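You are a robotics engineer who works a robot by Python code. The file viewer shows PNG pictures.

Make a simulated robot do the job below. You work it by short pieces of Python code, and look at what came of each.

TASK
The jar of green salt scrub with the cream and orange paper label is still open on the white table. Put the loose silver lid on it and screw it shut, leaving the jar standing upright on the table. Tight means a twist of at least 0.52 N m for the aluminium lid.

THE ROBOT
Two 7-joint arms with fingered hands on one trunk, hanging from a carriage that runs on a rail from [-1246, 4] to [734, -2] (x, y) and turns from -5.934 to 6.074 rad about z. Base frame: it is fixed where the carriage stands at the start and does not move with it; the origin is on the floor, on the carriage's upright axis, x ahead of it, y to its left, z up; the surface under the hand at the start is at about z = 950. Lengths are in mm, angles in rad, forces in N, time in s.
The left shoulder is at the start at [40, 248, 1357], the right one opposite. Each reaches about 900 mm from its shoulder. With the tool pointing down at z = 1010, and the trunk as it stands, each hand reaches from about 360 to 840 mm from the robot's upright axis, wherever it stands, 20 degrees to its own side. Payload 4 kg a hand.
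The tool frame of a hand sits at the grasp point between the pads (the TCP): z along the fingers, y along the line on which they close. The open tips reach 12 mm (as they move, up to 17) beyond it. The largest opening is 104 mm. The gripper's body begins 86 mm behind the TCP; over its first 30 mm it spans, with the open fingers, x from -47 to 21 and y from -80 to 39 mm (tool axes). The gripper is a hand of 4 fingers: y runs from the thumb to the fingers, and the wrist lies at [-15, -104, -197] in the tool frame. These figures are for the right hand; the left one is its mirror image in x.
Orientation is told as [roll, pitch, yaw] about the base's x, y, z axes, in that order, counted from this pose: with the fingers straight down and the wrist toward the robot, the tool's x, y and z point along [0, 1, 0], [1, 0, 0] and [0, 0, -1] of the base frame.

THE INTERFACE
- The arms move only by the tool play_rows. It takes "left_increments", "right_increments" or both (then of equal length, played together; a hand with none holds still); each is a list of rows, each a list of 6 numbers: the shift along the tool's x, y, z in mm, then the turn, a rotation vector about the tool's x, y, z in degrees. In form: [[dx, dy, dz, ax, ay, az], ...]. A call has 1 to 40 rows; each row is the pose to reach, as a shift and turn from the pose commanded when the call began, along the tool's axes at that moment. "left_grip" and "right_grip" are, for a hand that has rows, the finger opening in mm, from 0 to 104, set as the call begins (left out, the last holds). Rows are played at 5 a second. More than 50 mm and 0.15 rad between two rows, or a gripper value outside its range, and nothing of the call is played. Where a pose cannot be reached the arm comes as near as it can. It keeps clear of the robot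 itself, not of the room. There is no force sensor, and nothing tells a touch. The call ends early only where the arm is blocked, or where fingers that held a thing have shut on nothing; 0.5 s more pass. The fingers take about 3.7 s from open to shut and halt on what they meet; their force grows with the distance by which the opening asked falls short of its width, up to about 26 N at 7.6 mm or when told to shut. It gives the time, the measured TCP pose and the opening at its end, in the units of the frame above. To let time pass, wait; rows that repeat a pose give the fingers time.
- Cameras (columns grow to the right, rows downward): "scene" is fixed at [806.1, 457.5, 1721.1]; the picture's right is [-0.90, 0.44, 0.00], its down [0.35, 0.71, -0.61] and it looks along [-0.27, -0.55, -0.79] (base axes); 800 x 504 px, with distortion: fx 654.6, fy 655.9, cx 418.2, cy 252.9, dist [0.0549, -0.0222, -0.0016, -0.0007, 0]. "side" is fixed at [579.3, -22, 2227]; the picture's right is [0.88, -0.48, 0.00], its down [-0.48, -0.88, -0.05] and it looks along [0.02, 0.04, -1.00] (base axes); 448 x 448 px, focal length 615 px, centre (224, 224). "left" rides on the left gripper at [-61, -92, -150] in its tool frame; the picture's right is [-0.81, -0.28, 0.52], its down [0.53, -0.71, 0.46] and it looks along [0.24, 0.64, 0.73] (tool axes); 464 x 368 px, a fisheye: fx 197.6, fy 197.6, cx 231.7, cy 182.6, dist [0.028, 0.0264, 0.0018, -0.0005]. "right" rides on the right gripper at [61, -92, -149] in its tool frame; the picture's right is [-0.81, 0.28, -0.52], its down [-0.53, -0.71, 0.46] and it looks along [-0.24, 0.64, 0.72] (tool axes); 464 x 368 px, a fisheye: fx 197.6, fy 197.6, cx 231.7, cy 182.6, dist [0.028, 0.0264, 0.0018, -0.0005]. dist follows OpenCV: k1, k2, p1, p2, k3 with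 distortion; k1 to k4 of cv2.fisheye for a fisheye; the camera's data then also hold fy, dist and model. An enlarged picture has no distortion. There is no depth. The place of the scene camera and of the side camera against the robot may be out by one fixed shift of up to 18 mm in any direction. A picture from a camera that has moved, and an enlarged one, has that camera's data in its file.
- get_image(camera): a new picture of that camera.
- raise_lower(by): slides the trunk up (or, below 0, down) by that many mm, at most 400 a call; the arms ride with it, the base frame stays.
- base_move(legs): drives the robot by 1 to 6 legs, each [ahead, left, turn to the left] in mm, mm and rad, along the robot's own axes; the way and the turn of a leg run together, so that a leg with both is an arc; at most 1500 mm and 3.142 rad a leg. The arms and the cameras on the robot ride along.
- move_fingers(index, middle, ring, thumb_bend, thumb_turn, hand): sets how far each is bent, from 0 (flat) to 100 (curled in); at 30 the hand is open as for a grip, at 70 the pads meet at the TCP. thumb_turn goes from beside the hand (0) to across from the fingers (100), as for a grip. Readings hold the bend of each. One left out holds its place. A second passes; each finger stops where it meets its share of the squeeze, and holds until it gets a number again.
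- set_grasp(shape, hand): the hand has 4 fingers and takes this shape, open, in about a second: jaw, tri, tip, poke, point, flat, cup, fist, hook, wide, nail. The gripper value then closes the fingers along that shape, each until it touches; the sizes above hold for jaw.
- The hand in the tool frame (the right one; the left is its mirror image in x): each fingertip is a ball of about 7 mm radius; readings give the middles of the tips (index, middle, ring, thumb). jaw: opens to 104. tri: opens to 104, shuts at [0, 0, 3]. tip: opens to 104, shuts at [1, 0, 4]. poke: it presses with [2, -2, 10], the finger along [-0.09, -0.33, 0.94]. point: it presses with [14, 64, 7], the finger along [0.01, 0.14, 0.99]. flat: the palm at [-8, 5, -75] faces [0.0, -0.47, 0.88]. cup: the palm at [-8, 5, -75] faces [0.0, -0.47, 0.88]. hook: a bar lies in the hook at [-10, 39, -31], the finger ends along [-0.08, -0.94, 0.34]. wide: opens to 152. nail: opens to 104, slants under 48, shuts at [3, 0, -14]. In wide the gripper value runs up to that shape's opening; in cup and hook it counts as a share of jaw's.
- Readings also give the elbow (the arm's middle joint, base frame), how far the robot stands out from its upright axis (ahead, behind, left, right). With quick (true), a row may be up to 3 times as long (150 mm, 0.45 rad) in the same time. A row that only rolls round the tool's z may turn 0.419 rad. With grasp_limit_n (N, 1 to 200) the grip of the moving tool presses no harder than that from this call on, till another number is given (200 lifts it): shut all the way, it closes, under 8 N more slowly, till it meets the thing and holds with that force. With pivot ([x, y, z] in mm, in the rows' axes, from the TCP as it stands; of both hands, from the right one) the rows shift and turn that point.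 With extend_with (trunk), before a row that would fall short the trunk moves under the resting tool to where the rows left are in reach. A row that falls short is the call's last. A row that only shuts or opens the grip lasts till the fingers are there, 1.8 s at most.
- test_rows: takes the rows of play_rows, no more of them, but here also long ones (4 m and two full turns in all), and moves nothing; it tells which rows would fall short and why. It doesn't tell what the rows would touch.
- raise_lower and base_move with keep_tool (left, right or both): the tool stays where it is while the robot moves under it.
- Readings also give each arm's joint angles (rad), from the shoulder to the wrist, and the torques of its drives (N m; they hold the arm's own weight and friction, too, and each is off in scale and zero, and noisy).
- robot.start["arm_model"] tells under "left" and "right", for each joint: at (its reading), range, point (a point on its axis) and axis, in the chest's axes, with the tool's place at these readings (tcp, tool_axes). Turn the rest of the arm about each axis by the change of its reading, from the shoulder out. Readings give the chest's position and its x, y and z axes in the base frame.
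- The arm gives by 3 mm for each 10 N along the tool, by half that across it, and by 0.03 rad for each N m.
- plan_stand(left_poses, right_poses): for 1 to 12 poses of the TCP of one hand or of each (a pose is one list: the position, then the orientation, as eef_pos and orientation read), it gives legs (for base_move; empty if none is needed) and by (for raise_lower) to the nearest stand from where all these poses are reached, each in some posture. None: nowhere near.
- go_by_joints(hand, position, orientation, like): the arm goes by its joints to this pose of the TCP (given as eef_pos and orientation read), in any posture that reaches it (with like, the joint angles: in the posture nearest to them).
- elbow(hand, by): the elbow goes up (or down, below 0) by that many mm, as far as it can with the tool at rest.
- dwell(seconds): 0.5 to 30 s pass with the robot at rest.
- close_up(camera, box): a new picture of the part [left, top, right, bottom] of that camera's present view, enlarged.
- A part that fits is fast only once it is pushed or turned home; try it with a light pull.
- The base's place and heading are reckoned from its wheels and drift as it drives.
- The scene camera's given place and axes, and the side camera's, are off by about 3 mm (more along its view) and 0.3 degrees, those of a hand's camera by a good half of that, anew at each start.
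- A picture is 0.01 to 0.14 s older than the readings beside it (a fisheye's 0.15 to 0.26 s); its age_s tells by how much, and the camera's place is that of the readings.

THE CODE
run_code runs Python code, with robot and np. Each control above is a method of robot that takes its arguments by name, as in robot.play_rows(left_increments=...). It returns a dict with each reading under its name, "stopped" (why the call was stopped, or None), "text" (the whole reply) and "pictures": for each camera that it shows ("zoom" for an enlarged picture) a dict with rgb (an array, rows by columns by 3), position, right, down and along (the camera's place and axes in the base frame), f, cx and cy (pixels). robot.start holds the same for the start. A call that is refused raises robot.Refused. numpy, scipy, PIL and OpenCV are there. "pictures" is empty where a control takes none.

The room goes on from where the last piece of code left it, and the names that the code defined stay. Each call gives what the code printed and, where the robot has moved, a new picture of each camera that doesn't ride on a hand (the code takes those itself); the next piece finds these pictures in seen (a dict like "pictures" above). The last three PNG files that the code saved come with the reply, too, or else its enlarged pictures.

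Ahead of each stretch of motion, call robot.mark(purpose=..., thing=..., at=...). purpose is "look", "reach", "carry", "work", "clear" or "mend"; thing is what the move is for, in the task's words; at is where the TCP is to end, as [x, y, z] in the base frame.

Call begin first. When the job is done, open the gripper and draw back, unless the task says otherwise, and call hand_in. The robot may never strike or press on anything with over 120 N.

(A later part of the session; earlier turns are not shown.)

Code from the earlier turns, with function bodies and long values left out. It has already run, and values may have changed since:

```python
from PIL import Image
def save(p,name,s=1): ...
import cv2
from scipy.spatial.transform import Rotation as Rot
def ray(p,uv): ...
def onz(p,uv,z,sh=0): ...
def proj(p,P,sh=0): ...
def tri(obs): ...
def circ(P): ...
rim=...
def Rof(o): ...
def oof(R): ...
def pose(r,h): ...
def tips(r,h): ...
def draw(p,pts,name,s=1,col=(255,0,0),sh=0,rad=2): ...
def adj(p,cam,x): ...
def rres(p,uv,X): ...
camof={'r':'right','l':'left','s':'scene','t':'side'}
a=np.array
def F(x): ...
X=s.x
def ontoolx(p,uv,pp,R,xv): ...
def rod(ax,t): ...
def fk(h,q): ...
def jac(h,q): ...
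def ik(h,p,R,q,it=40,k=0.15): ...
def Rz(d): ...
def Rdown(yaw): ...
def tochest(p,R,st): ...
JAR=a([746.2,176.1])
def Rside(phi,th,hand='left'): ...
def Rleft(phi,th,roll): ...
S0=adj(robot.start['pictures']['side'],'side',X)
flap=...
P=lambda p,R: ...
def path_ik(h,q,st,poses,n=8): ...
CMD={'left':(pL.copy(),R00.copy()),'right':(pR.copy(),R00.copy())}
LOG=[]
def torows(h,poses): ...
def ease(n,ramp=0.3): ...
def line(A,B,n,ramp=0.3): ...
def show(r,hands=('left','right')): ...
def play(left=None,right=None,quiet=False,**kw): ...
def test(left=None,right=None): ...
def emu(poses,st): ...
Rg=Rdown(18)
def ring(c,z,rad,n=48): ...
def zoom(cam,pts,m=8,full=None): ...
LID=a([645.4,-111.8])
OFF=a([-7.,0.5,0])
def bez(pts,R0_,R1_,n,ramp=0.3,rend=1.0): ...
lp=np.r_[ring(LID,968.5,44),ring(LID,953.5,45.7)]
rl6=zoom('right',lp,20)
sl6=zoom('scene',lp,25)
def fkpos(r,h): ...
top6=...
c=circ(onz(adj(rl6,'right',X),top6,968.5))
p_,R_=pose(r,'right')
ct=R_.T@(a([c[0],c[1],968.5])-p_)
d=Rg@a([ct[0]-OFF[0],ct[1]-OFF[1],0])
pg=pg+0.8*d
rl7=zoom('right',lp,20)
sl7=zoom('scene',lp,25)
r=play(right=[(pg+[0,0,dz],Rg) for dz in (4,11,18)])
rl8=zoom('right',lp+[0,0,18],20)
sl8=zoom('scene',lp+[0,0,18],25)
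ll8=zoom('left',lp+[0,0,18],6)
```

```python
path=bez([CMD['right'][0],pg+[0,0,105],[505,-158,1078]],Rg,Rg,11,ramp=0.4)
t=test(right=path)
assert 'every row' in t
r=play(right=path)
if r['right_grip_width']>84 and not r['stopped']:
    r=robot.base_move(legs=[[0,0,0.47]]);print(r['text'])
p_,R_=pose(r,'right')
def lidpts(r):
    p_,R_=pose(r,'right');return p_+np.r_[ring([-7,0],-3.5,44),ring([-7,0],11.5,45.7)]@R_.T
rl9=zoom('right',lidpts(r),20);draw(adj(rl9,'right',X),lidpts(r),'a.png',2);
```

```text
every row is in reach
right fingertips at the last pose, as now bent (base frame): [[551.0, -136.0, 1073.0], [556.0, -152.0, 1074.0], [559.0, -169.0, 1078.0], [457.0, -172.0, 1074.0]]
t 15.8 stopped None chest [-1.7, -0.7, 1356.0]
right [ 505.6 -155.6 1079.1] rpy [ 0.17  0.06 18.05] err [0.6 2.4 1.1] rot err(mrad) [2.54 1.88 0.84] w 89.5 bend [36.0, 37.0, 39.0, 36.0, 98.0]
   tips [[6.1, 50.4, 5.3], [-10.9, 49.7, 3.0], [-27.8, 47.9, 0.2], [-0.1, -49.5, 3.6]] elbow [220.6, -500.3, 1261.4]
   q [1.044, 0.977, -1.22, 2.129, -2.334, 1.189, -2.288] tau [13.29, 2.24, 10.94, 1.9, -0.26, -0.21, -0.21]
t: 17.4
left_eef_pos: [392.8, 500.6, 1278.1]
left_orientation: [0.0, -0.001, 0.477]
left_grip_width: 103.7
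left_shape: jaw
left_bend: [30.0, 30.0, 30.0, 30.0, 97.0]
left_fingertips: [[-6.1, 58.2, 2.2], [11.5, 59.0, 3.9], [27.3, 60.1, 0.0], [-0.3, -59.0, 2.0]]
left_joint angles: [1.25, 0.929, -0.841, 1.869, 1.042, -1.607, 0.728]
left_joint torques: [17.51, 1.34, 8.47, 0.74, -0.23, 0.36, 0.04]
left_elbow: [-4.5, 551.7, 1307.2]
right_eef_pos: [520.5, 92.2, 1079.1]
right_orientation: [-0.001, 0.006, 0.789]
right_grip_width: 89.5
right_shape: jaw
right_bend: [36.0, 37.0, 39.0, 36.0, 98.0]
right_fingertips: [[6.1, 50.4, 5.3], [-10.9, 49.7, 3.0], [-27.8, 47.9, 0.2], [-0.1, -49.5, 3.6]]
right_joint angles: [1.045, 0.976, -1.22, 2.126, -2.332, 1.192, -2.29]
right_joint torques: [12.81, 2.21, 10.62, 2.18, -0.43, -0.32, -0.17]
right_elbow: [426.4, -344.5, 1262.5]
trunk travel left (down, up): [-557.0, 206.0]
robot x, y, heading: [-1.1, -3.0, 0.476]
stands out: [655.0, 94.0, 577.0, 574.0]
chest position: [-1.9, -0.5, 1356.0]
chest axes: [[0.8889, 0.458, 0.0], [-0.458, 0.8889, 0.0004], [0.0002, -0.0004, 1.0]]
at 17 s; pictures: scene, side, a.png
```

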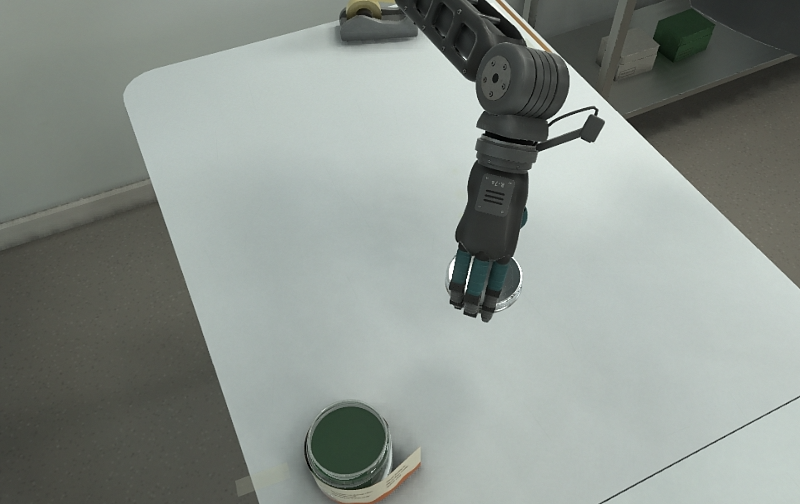

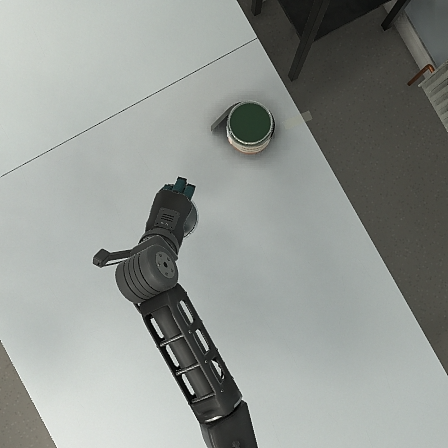

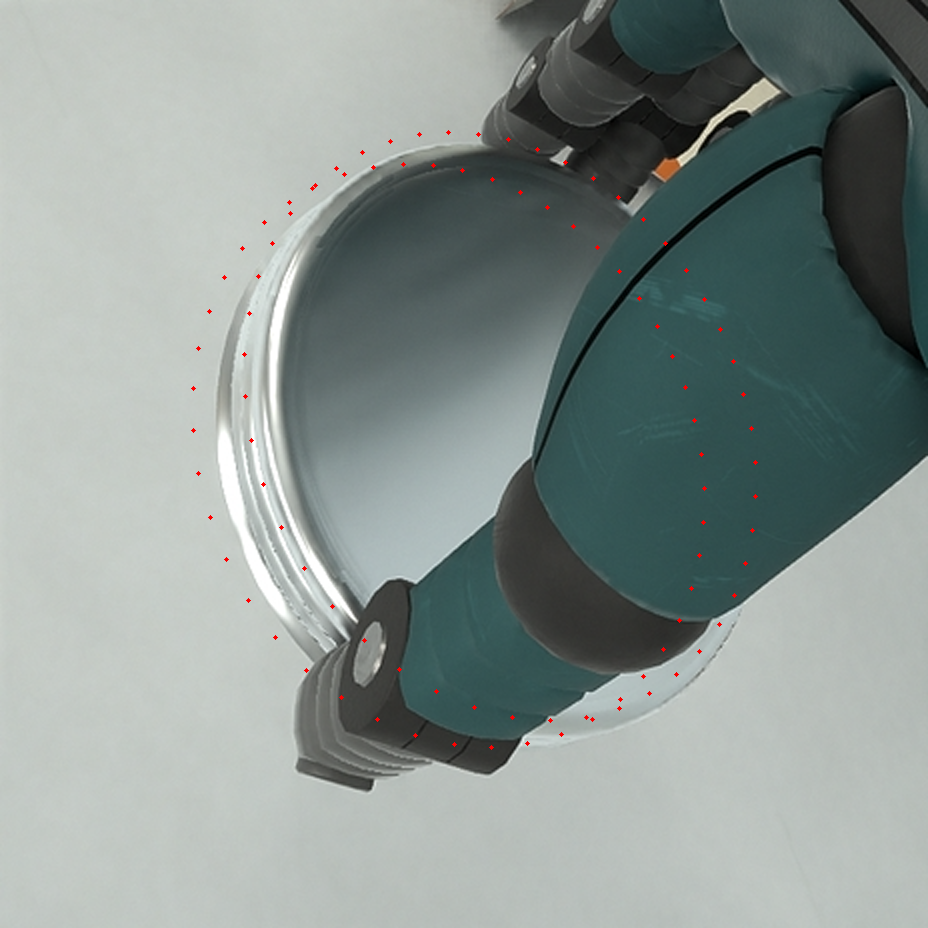

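```python
hd=r['robot x, y, heading'][2]+0.003
r=robot.base_move(legs=[[float(220*np.cos(hd)),float(-220*np.sin(hd)),0]]);print(r['text'])
rbase=r
rl10=zoom('right',lidpts(r),20)
def warp(p,ref):
    s=ref['f']/p['f'];M=np.float32([[s,0,ref['cx']-s*p['cx']],[0,s,ref['cy']-s*p['cy']]])
    return cv2.warpAffine(np.ascontiguousarray(p['rgb']).astype(np.uint8),M,ref['rgb'].shape[1::-1],flags=cv2.INTER_CUBIC)
g=lambda im:cv2.cvtColor(im,cv2.COLOR_RGB2GRAY)
save(np.dstack([g(warp(rl7,rl7)),g(warp(rl9,rl7)),g(warp(rl10,rl7))]),'a.png',2)
jp=np.r_[ring(JAR,1033,42.6),ring(JAR,956,46.5)]
rj2=zoom('right',jp,15);lj2=zoom('left',jp,12)
draw(adj(rj2,'right',X),jp,'b.png',2);draw(adj(lj2,'left',X),jp,'c.png',2);
```

```text
t: 19.3
left_eef_pos: [611.2, 499.6, 1277.8]
left_orientation: [0.0, -0.001, 0.477]
left_grip_width: 103.7
left_shape: jaw
left_bend: [30.0, 30.0, 30.0, 30.0, 97.0]
left_fingertips: [[-6.1, 58.2, 2.2], [11.5, 59.0, 3.9], [27.3, 60.1, 0.0], [-0.3, -59.0, 2.0]]
left_joint angles: [1.251, 0.927, -0.841, 1.869, 1.042, -1.611, 0.726]
left_joint torques: [17.03, 2.15, 8.74, 1.0, -0.3, 0.48, 0.09]
left_elbow: [213.0, 552.0, 1310.3]
right_eef_pos: [739.6, 90.5, 1079.7]
right_orientation: [0.0, 0.004, 0.789]
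right_grip_width: 89.5
right_shape: jaw
right_bend: [36.0, 37.0, 39.0, 36.0, 98.0]
right_fingertips: [[6.1, 50.4, 5.3], [-10.9, 49.7, 3.0], [-27.8, 47.9, 0.2], [-0.1, -49.5, 3.6]]
right_joint angles: [1.044, 0.977, -1.22, 2.128, -2.332, 1.189, -2.29]
right_joint torques: [12.85, 1.83, 10.45, 2.21, -0.35, -0.25, -0.14]
right_elbow: [643.5, -342.4, 1261.5]
trunk travel left (down, up): [-557.0, 206.0]
robot x, y, heading: [217.3, -0.8, 0.472]
stands out: [655.0, 94.0, 576.0, 574.0]
chest position: [217.9, -1.4, 1354.9]
chest axes: [[0.889, 0.4579, 0.0001], [-0.4579, 0.889, -0.0002], [-0.0001, 0.0001, 1.0]]
at 19 s; pictures: scene, side, a.png, b.png, c.png
```

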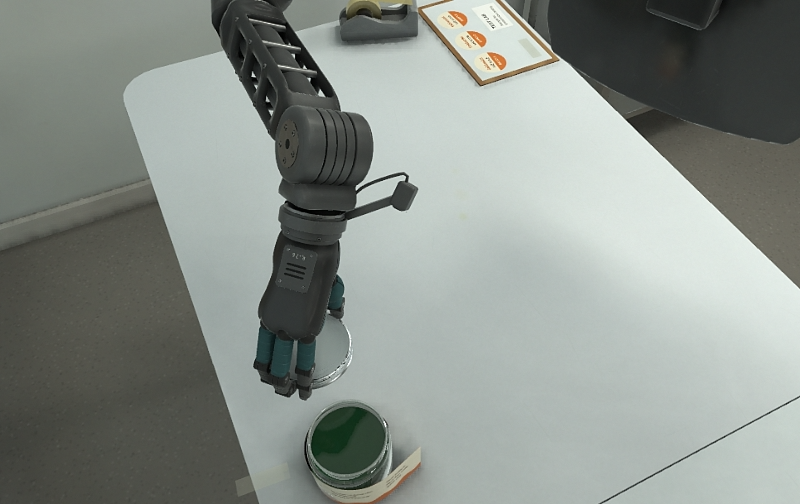

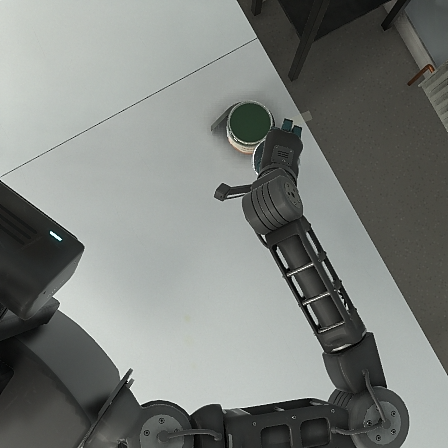

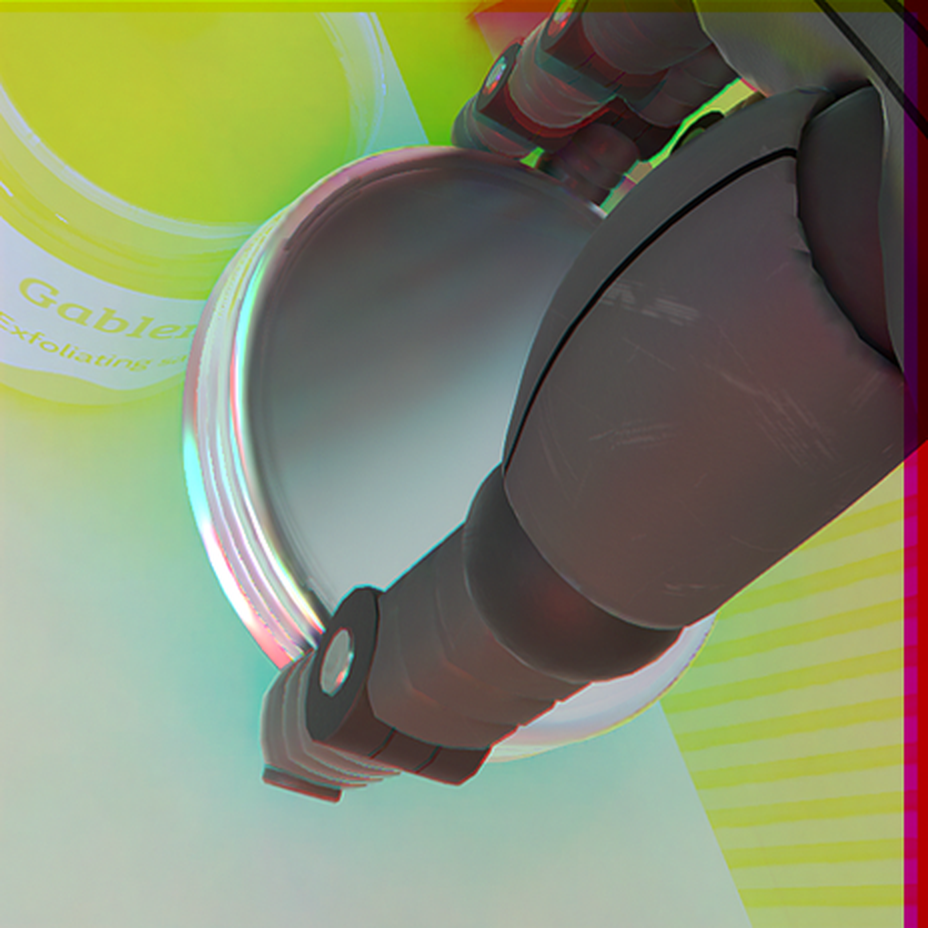

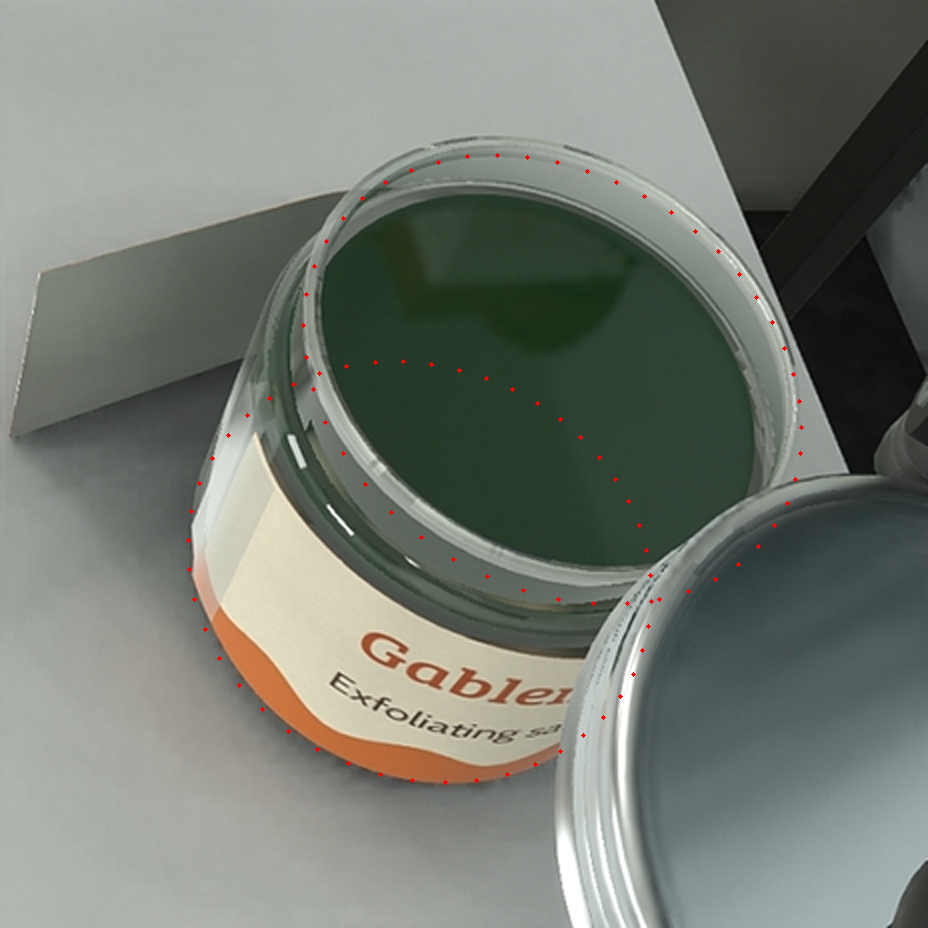

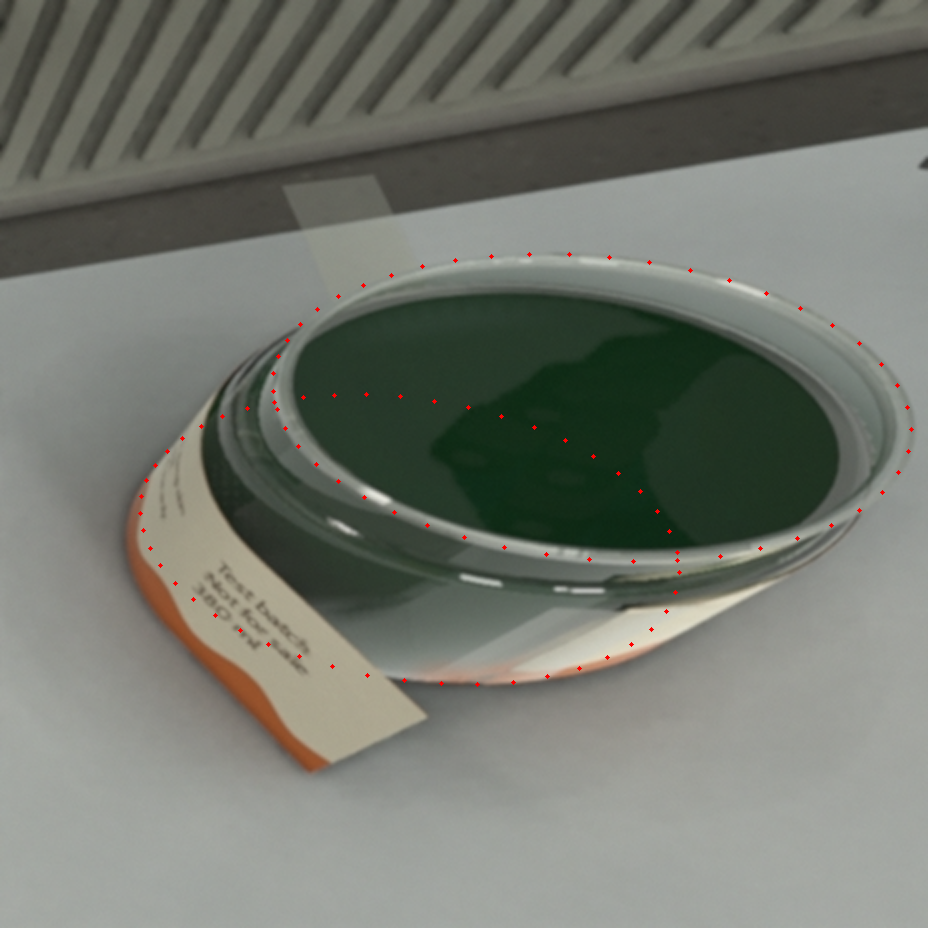

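```python
rim['rj2']=(rj2,a([(490,136),(400,160),(335,215),(305,300),(325,400),(385,487),(480,553),(600,581),(783,460),(797,390),(770,300),(700,212),(600,154)])/2)
rim['lj2']=(lj2,a([(550,254),(440,263),(350,294),(290,345),(277,400),(320,463),(420,520),(540,554),(660,562),(780,546),(870,503),(914,430),(885,365),(790,304),(670,266)])/2)
for z in (1030,1033,1036,1039):
    print(z,{k:circ(onz(adj(p,camof[k[0]],X),uv,z)).tolist() for k,(p,uv) in rim.items()})
botj=a([(205,620),(245,685),(300,738),(370,772),(450,783),(520,771),(555,755)])/2
for z in (950,953,956,959): print(z,circ(onz(adj(rj2,'right',X),botj,z)))
print(tri([(adj(rj2,'right',X),a([39,272])/2),(adj(lj2,'left',X),a([428,716])/2)]),tri([(adj(rj2,'right',X),a([9,438])/2),(adj(lj2,'left',X),a([311,772])/2)]))
print(seen['scene']['position'],seen['scene']['right'],seen['side']['position'])
sl10=zoom('scene',np.r_[lidpts(r),jp[:48]],15);tl10=zoom('side',np.r_[lidpts(r),jp[:48]],10);ll10=zoom('left',lidpts(r),6)
draw(adj(sl10,'scene',X),np.r_[lidpts(r),jp[:48],tips(r,'right')],'a.png',2);draw(adj(tl10,'side',X),np.r_[lidpts(r),jp[:48],tips(r,'right')],'b.png',2);draw(adj(ll10,'left',X),np.r_[lidpts(r),tips(r,'right')],'c.png',2);
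```

```text
1030 {'rj': [748.0, 178.2, 42.9, 1.1], 'lj': [748.2, 175.9, 43.1, 0.5], 'sj': [746.1, 174.7, 42.8, 0.5], 'tj': [746.7, 176.7, 42.5, 0.2], 'rj2': [749.2, 181.8, 43.4, 0.8], 'lj2': [747.4, 173.9, 42.8, 0.2]}
1033 {'rj': [746.2, 176.1, 42.6, 1.1], 'lj': [746.3, 176.1, 42.8, 0.5], 'sj': [746.4, 176.0, 42.6, 0.5], 'tj': [746.2, 176.1, 42.4, 0.2], 'rj2': [747.4, 180.1, 42.7, 0.8], 'lj2': [745.9, 175.6, 42.4, 0.2]}
1036 {'rj': [744.4, 174.0, 42.2, 1.1], 'lj': [744.3, 176.3, 42.5, 0.5], 'sj': [746.6, 177.2, 42.4, 0.5], 'tj': [745.8, 175.6, 42.3, 0.2], 'rj2': [745.6, 178.4, 42.1, 0.7], 'lj2': [744.5, 177.3, 42.1, 0.2]}
1039 {'rj': [742.6, 171.9, 41.8, 1.1], 'lj': [742.3, 176.5, 42.1, 0.5], 'sj': [746.9, 178.4, 42.2, 0.5], 'tj': [745.4, 175.1, 42.2, 0.2], 'rj2': [743.9, 176.8, 41.5, 0.7], 'lj2': [743.1, 179.1, 41.8, 0.2]}
950 [748.6 177.1  46.5   0.2]
953 [747.4 176.   46.    0.2]
956 [746.1 174.8  45.5   0.2]
959 [744.9 173.7  45.    0.2]
(array([ 676.13,  212.43, 1010.78]), [0.4, 0.4]) (array([676.31, 213.1 , 955.49]), [0.3, 0.3])
[ 806.1  457.5 1721.1] [-0.9   0.44  0.  ] [ 579.3  -22.  2227. ]
at 19 s; pictures: a.png, b.png, c.png
```

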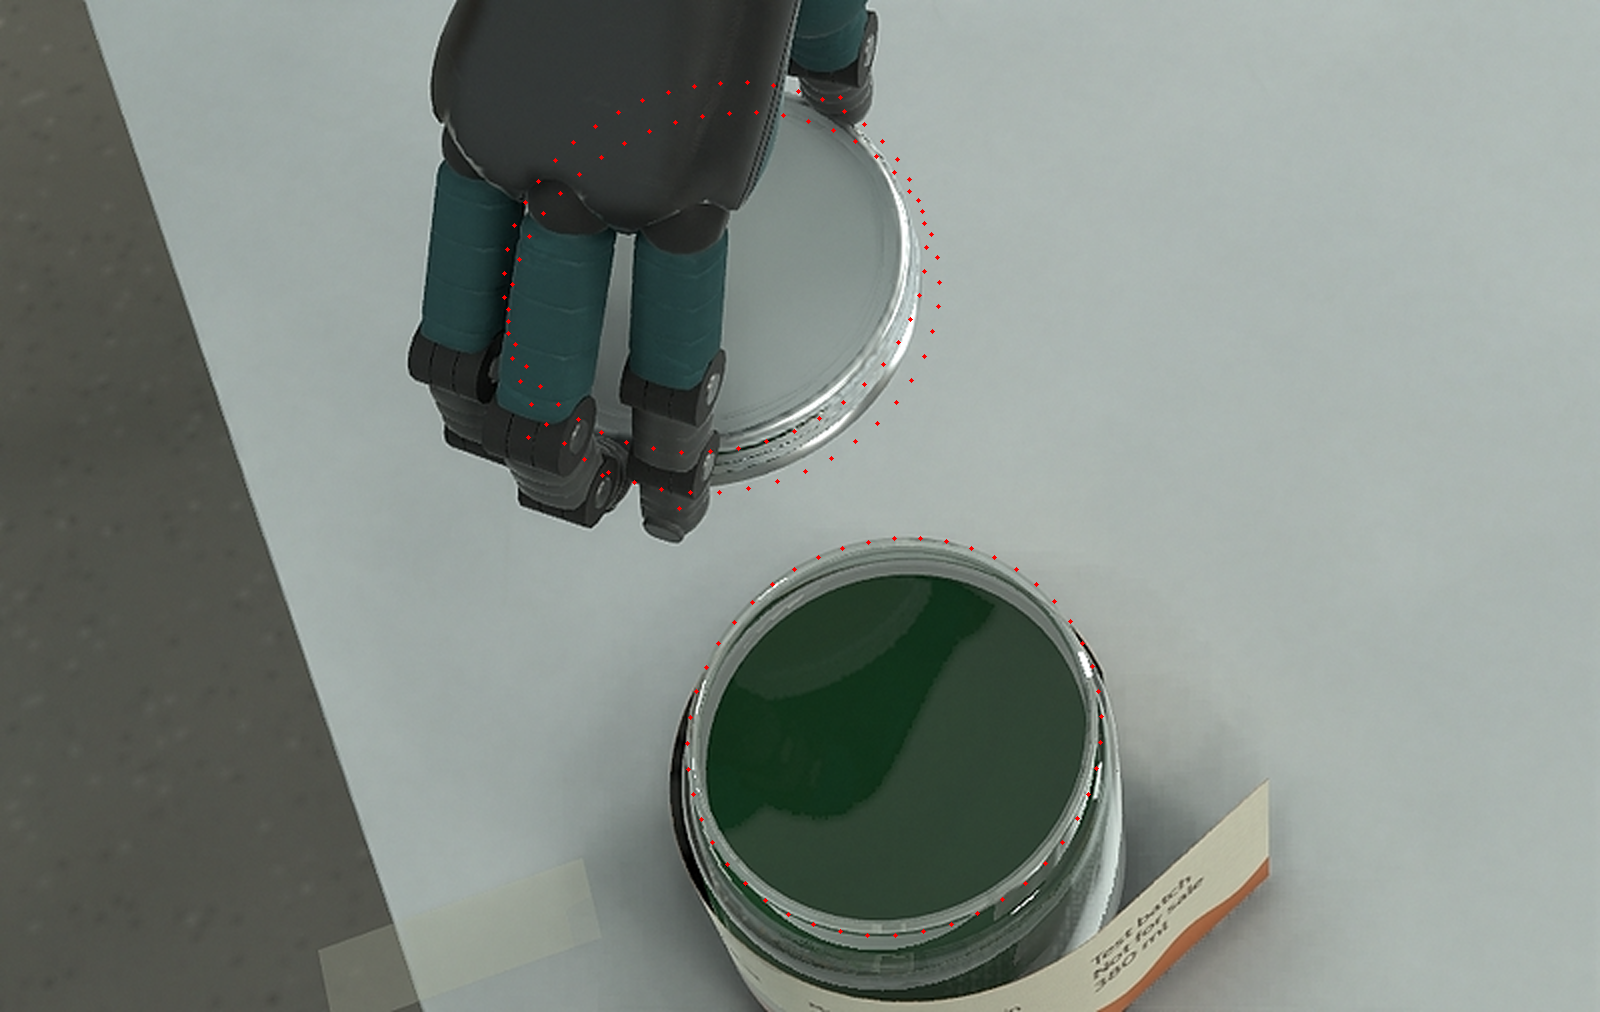

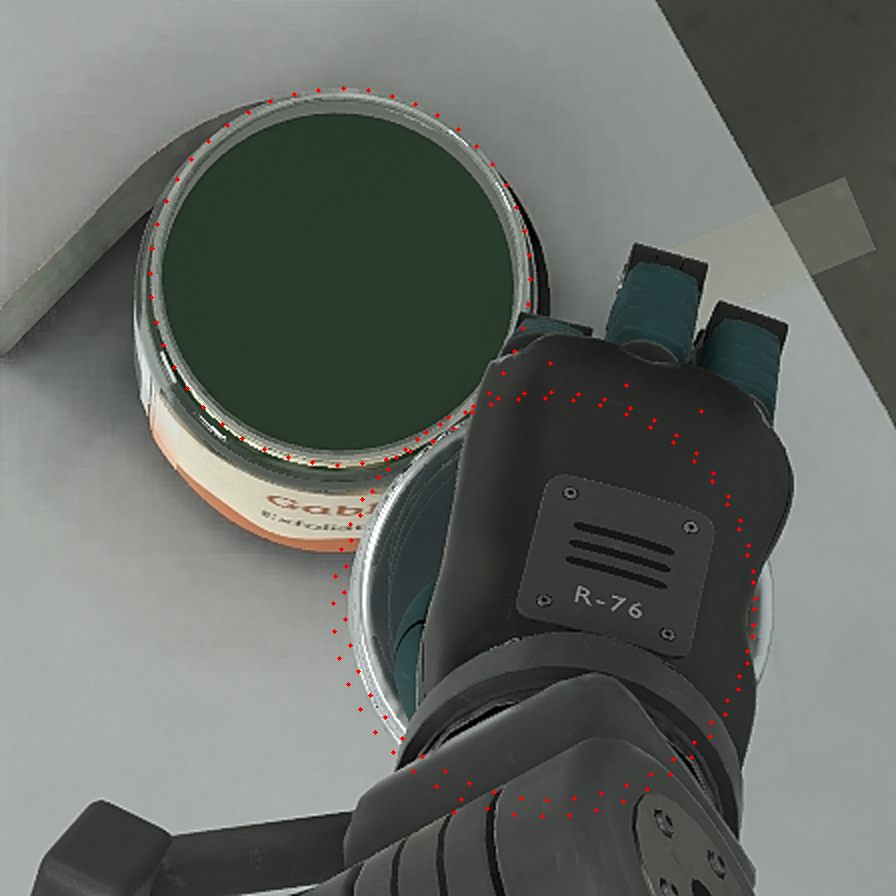

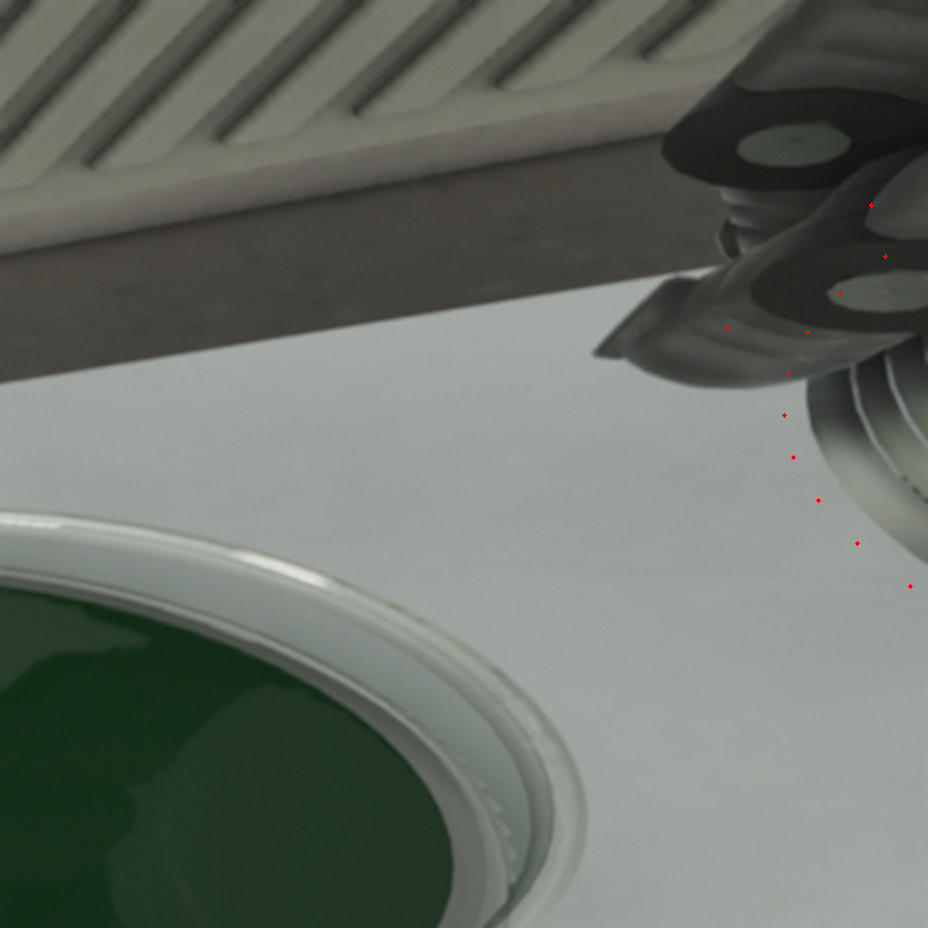

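```python
JAR=a([745.6,176.6])
CMD['left']=pose(rbase,'left');CMD['right']=pose(rbase,'right')
RLg=Rleft(142,18,6);dphi=a([np.cos(np.radians(142)),np.sin(np.radians(142)),0])
pLg=a([*JAR,990.5])+1.5*dphi
pre=pLg-70*RLg[:,2]
print('flap in tool',RLg.T@(a([676.5,212,1010])-pLg),(flap[:4]-pLg)@RLg)
pathL=bez([CMD['left'][0],pre-45*RLg[:,2]+[0,0,35],pre],CMD['left'][1],RLg,16,rend=0.97)
t=test(left=pathL+[(pLg,RLg)])
st=(218,27.2,-2)
o=path_ik('left',a(rbase['left_joint angles']),st,pathL+[(pLg,RLg)],n=2)
for (p,R),v in zip(pathL+[(pLg,RLg)],o):
    print(p,'wrist',p+R@[15,-104,-197],'thumb',p+R@[0,-84,-13],'ring',p+R@[28,86,-13],'%.0f/%.2f'%v[:2],v[2],v[3][2].round())
```

```text
flap in tool [  3.   -15.04 -77.11] [[  2.79 -15.28 -76.57]
 [  0.49   8.59 -61.83]
 [ -1.7   26.82 -49.27]
 [ -4.92  38.4  -35.69]]
every row is in reach
left fingertips at the last pose, as now bent (base frame): [[784.0, 218.0, 1002.0], [782.0, 223.0, 985.0], [776.0, 231.0, 971.0], [707.0, 131.0, 985.0]]
[ 611.71  496.82 1275.43] wrist [ 510.74  463.78 1471.81] thumb [ 537.08  458.16 1288.08] ring [ 674.97  561.46 1288.46] 0/0.44 [ 1.29  0.95 -0.9   1.88  1.07 -1.57  0.76] 1316.0
[ 613.27  488.48 1268.32] wrist [ 507.74  459.82 1462.98] thumb [ 538.64  449.54 1280.17] ring [ 675.68  553.97 1281.16] 0/0.49 [ 1.3   0.98 -0.95  1.91  1.09 -1.52  0.82] 1319.0
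[ 615.89  474.59 1256.45] wrist [ 502.8   453.05 1447.76] thumb [ 541.34  435.15 1266.99] ring [ 676.89  541.48 1268.87] 0/0.56 [ 1.29  1.01 -0.98  1.95  1.09 -1.45  0.9 ] 1317.0
[ 619.64  455.2  1239.8 ] wrist [ 496.06  443.17 1425.37] thumb [ 545.28  414.96 1248.56] ring [ 678.67  523.97 1251.44] 0/0.51 [ 1.25  1.03 -1.    2.01  1.07 -1.36  1.  ] 1311.0
[ 624.59  430.36 1218.33] wrist [ 487.83  429.67 1394.8 ] thumb [ 550.66  388.93 1224.88] ring [ 681.12  501.41 1228.62] 0/0.44 [ 1.18  1.06 -1.02  2.07  1.02 -1.25  1.14] 1301.0
[ 630.09  403.99 1195.31] wrist [ 479.77  414.18 1360.09] thumb [ 556.82  361.13 1199.69] ring [ 684.01  477.27 1203.79] 0/0.38 [ 1.1   1.07 -1.03  2.13  0.92 -1.13  1.29] 1288.0
[ 635.83  377.79 1172.18] wrist [ 472.7   397.41 1323.36] thumb [ 563.43  333.32 1174.56] ring [ 687.25  453.06 1178.45] 0/0.34 [ 1.01  1.06 -1.05  2.18  0.79 -1.03  1.45] 1272.0
[ 641.88  351.78 1148.9 ] wrist [ 466.86  379.3  1284.77] thumb [ 570.54  305.58 1149.5 ] ring [ 690.94  428.78 1152.62] 0/0.31 [ 0.91  1.04 -1.06  2.2   0.62 -0.94  1.62] 1252.0
[ 648.33  326.03 1125.44] wrist [ 462.48  359.77 1244.49] thumb [ 578.21  277.99 1124.5 ] ring [ 695.19  404.46 1126.29] 0/0.31 [ 0.79  0.99 -1.07  2.2   0.41 -0.86  1.79] 1226.0
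[ 655.29  300.63 1101.75] wrist [ 459.86  338.85 1202.73] thumb [ 586.57  250.66 1099.53] ring [ 700.17  380.19 1099.45] 0/0.33 [ 0.66  0.92 -1.05  2.18  0.19 -0.79  1.95] 1193.0
[ 662.97  275.75 1077.74] wrist [ 459.33  316.61 1159.64] thumb [ 595.79  223.79 1074.53] ring [ 706.1   356.11 1072.06] 0/0.38 [ 0.51  0.83 -1.01  2.13 -0.04 -0.72  2.09] 1155.0
[ 671.2   253.18 1054.81] wrist [ 461.2   294.85 1118.15] thumb [ 605.56  199.32 1050.94] ring [ 712.91  333.98 1045.81] 0/0.46 [ 0.36  0.71 -0.95  2.06 -0.25 -0.64  2.19] 1116.0
[ 678.77  236.57 1036.54] wrist [ 464.77  277.72 1085.15] thumb [ 614.38  181.23 1032.35] ring [ 719.54  317.5  1024.87] 0/0.54 [ 0.24  0.6  -0.88  1.98 -0.41 -0.55  2.25] 1086.0
[ 685.32  225.73 1023.14] wrist [ 469.01  265.91 1061.13] thumb [ 621.86  169.34 1018.82] ring [ 725.53  306.64 1009.52] 0/0.61 [ 0.15  0.49 -0.81  1.91 -0.52 -0.46  2.28] 1065.0
[ 690.12  220.11 1014.9 ] wrist [ 473.49  260.09 1051.25] thumb [ 626.81  163.56 1010.57] ring [ 730.24  301.01 1000.99] 0/0.64 [ 0.12  0.44 -0.78  1.87 -0.54 -0.43  2.26] 1057.0
[ 691.96  218.51 1012.13] wrist [ 475.32  258.5  1048.48] thumb [ 628.64  161.96 1007.8 ] ring [732.08 299.41 998.21] 0/0.66 [ 0.11  0.42 -0.77  1.86 -0.53 -0.41  2.23] 1054.0
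[744.42 177.52 990.5 ] wrist [ 527.79  217.51 1026.85] thumb [681.1  120.98 986.17] ring [784.54 258.43 976.58] 0/0.61 [ 0.17  0.2  -0.78  1.63 -0.63 -0.37  2.22] 1042.0
at 19 s; pictures: scene, side
```

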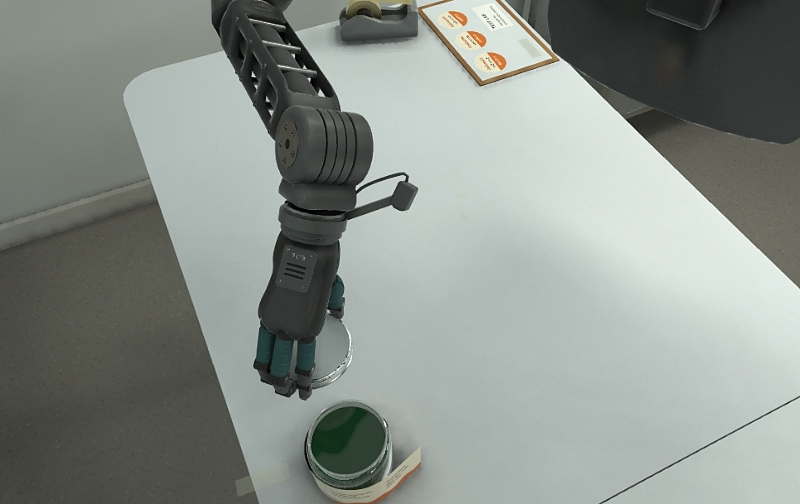

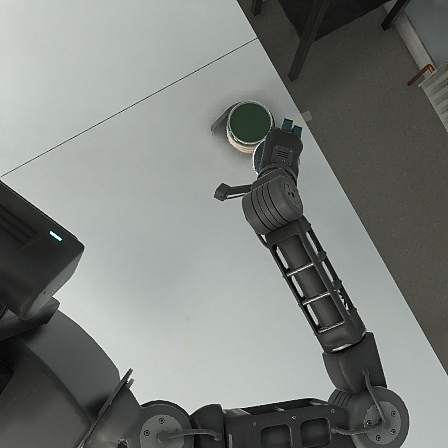

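```python
PHI=146
RLg=Rleft(PHI,18,6);dphi=a([np.cos(np.radians(PHI)),np.sin(np.radians(PHI)),0])
pLg=a([*JAR,990.5])+2*dphi
pre=pLg-70*RLg[:,2]
pathL=bez([CMD['left'][0],pre-40*RLg[:,2]+[0,0,35],pre],CMD['left'][1],RLg,16,rend=0.97)
for k in (0,0.02,0.15):
    q=a(rbase['left_joint angles']);E=[]
    for p,R in pathL+[(pLg,RLg)]:
        q,e,mg,PP=ik('left',*tochest(p,R,st),q,it=12,k=k);E.append(Rz(st[1])@PP[3]+[st[0],0,1355])
    print(k,q,mg);print(a(E)[[8,11,13,15,16]].round())
print(onz(adj(seen['scene'],'scene',X),[(800,290),(800,350),(800,400),(800,450),(800,504)],952))
print(onz(S0,[(0,0),(0,100),(0,178),(0,260),(0,340)],952))
L2=robot.get_image(camera='left')['pictures']['left'];save(L2,'a.png',2)
print(onz(L2,[(120,367),(180,367),(240,367),(300,367),(370,367)],952))
```

```text
0 [ 0.14  0.16 -0.77  1.64 -0.75 -0.43  2.29] 0.5643830965470005
[[ 154.  515. 1182.]
 [ 137.  425. 1087.]
 [ 128.  358. 1052.]
 [ 132.  344. 1046.]
 [ 185.  298. 1038.]]
0.02 [ 0.15  0.18 -0.79  1.64 -0.76 -0.44  2.32] 0.5786425439614791
[[ 155.  519. 1188.]
 [ 139.  431. 1092.]
 [ 131.  364. 1054.]
 [ 134.  349. 1048.]
 [ 187.  303. 1039.]]
0.15 [ 0.17  0.19 -0.8   1.64 -0.77 -0.45  2.35] 0.5912613334807518
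[[ 159.  533. 1216.]
 [ 150.  453. 1109.]
 [ 137.  382. 1062.]
 [ 137.  357. 1051.]
 [ 188.  308. 1040.]]
[[ 98.88 223.14 952.  ]
 [170.15 292.26 952.  ]
 [223.14 343.4  952.  ]
 [271.15 389.52 952.  ]
 [318.13 434.46 952.  ]]
[[426.08 668.07 952.  ]
 [327.14 481.51 952.  ]
 [251.11 338.17 952.  ]
 [172.25 189.49 952.  ]
 [ 96.34  46.38 952.  ]]
[[  95.64 1146.56  952.  ]
 [ 253.49  828.34  952.  ]
 [ 328.57  635.21  952.  ]
 [ 365.67  491.06  952.  ]
 [ 382.26  347.1   952.  ]]
at 19 s; pictures: a.png
```

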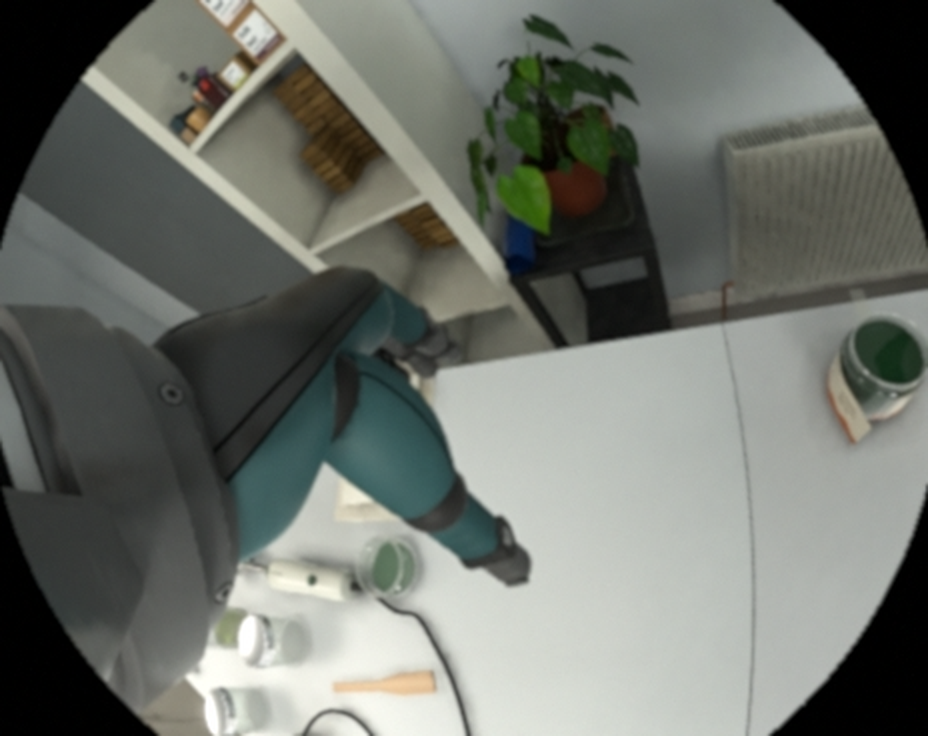

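```python
robot.mark(purpose='reach',thing='jar of green salt scrub',at=[float(v) for v in pLg])
r=robot.set_grasp(shape='wide',hand='left');print(r['left_fingertips'],r['left_grip_width'])
r=play(left=pathL,left_grip=130)
show(r,['right'])
L3=robot.get_image(camera='left')['pictures']['left'];R3f=robot.get_image(camera='right')['pictures']['right']
jp=np.r_[ring(JAR,1035,42.3),ring(JAR,955,46)]
lj3=zoom('left',jp,20,L3);ll11=zoom('left',lidpts(r),8,L3)
draw(adj(lj3,'left',X),np.r_[jp,tips(r,'left')],'a.png',2);save(ll11,'b.png',2);save(R3f,'c.png',2)
```

```text
[[-6.1, 81.9, -14.0], [10.7, 79.8, -11.3], [28.0, 78.5, -12.8], [-1.2, -83.6, -15.3]] 150.0
t 23.8 stopped None chest [218.2, -1.4, 1354.4]
left [ 688.5  213.8 1013.1] rpy [-71.79  -5.56  53.97] err [-0.25 -1.15  0.97] rot err(mrad) [-0.91  3.14 -2.72] w 130.0 bend [23.0, 23.0, 21.0, 0.0, 100.0]
   tips [[-6.2, 70.9, -4.3], [11.2, 71.4, -4.2], [27.8, 73.1, -8.4], [0.0, -72.3, -5.3]] elbow [129.9, 337.4, 1042.6]
   q [0.044, 0.351, -0.726, 1.88, -0.606, -0.463, 2.211] tau [9.03, -1.25, 2.98, 7.5, -0.19, 0.49, -0.03]
t 23.8 stopped None chest [218.2, -1.4, 1354.4]
right [ 739.6   91.2 1079.6] rpy [ 0.    0.23 45.21] err [ 0.   0.7 -0.1] rot err(mrad) [0. 0. 0.] w 89.6 bend [36.0, 38.0, 39.0, 36.0, 98.0]
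   tips [[6.3, 49.3, 6.0], [-11.5, 48.9, 3.8], [-26.5, 46.4, 0.9], [-0.1, -49.5, 3.6]] elbow [645.4, -343.7, 1261.0]
   q [1.045, 0.976, -1.22, 2.128, -2.332, 1.19, -2.29] tau [12.81, 2.2, 10.49, 2.17, -0.29, -0.35, -0.17]
at 24 s; pictures: scene, side, a.png, b.png, c.png
```

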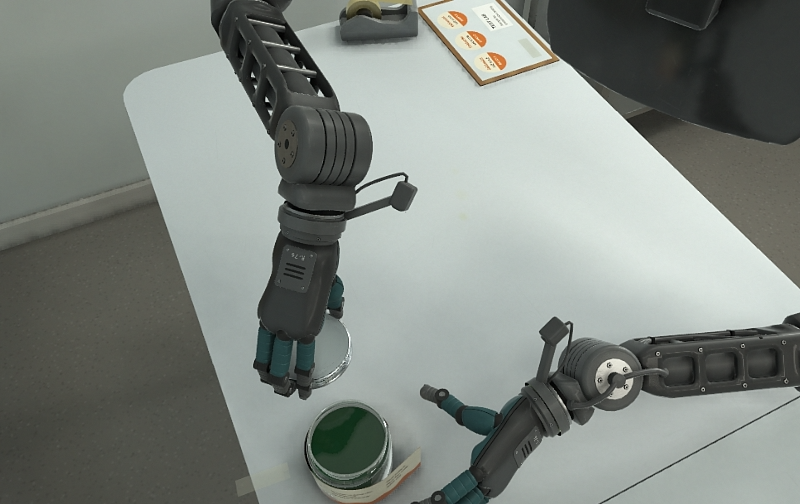

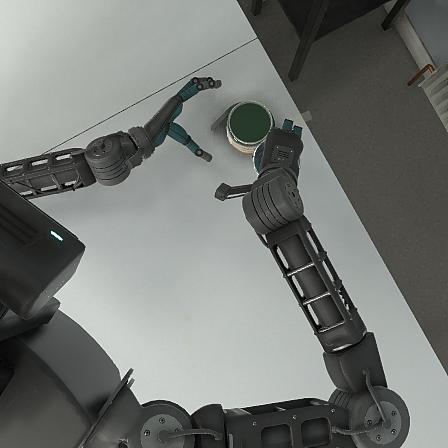

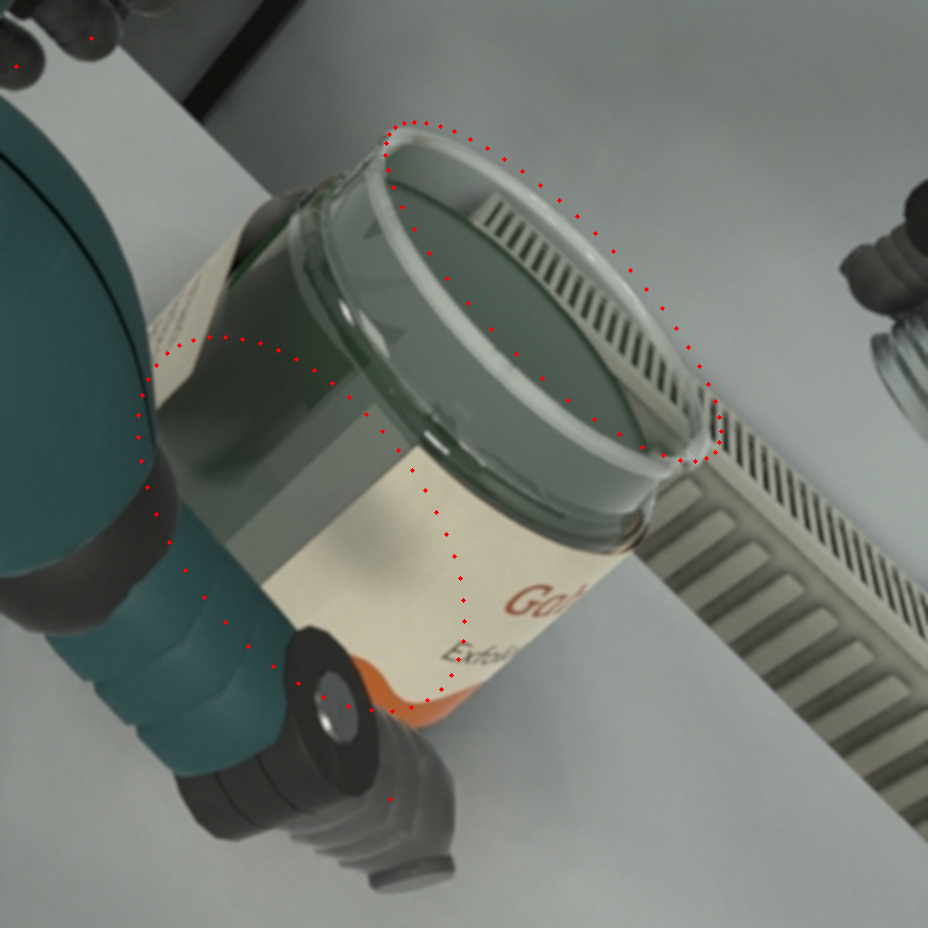

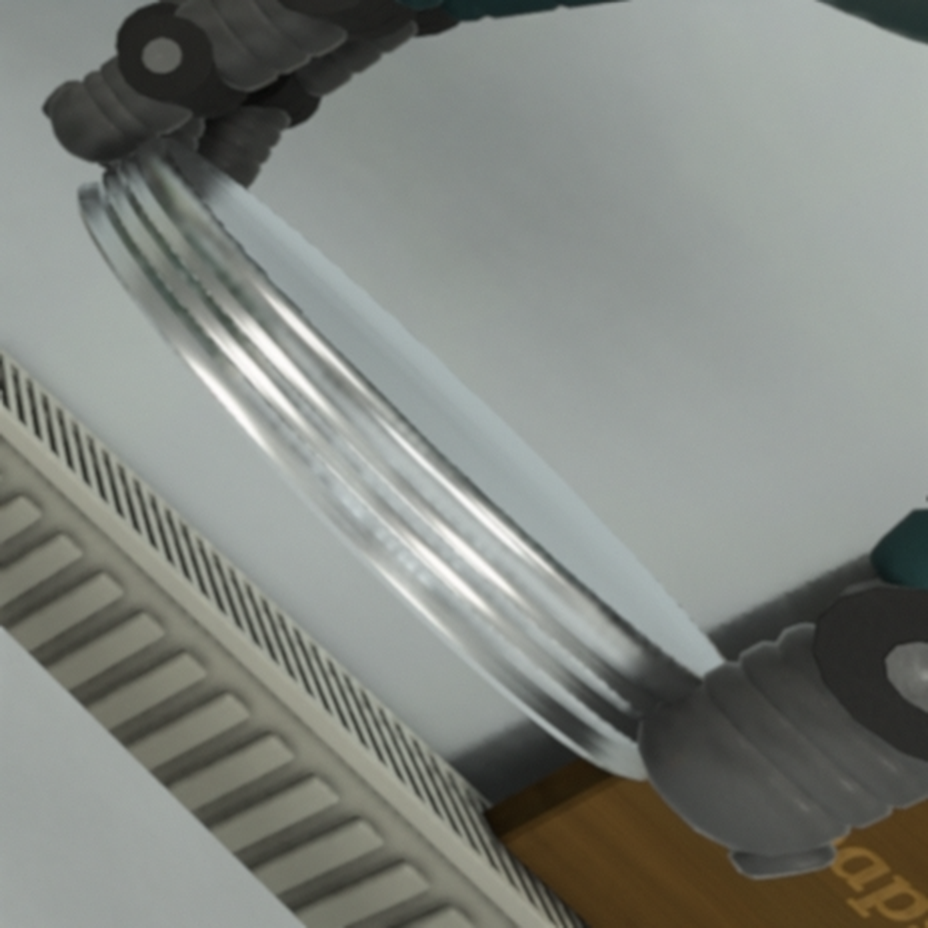

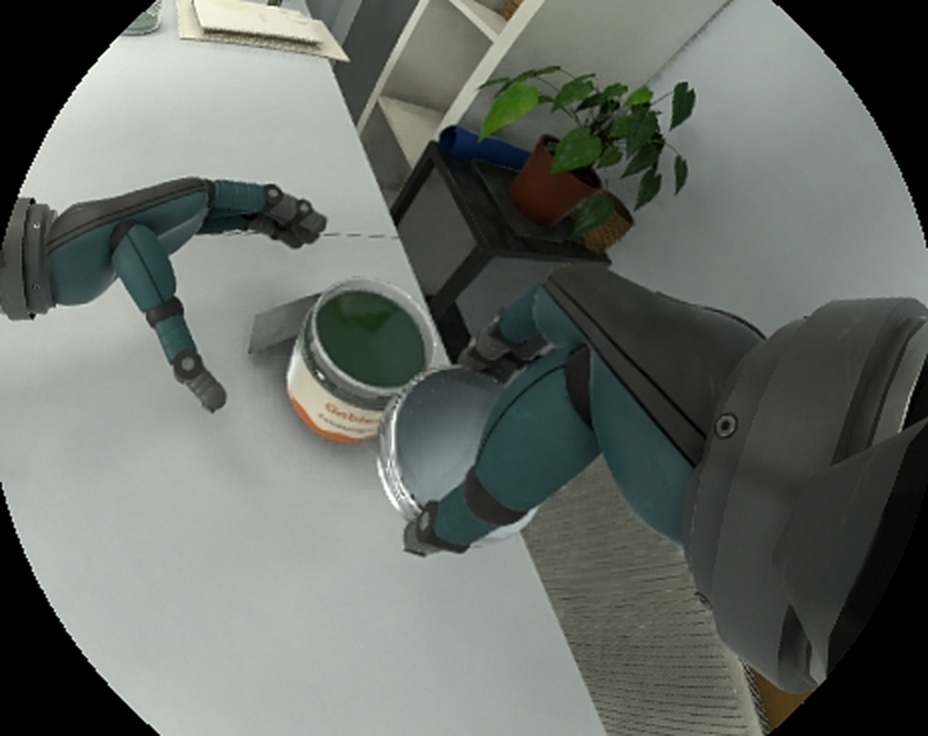

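```python
rpre=r
rl11=zoom('right',lidpts(r),20,R3f);sl11=zoom('scene',lidpts(r),15);tl11=zoom('side',lidpts(r),12)
save(np.dstack([g(warp(rl10,rl10)),g(warp(rl11,rl10)),g(warp(rl11,rl10))]),'a.png',2)
save(sl11,'b.png',1.5)
Image.fromarray(np.hstack([draw(rl11,np.zeros((1,3)),None,2)[:896],draw(tl11,np.zeros((1,3)),None,2)])).save('c.png')
```

```text
at 24 s; pictures: a.png, b.png, c.png
```

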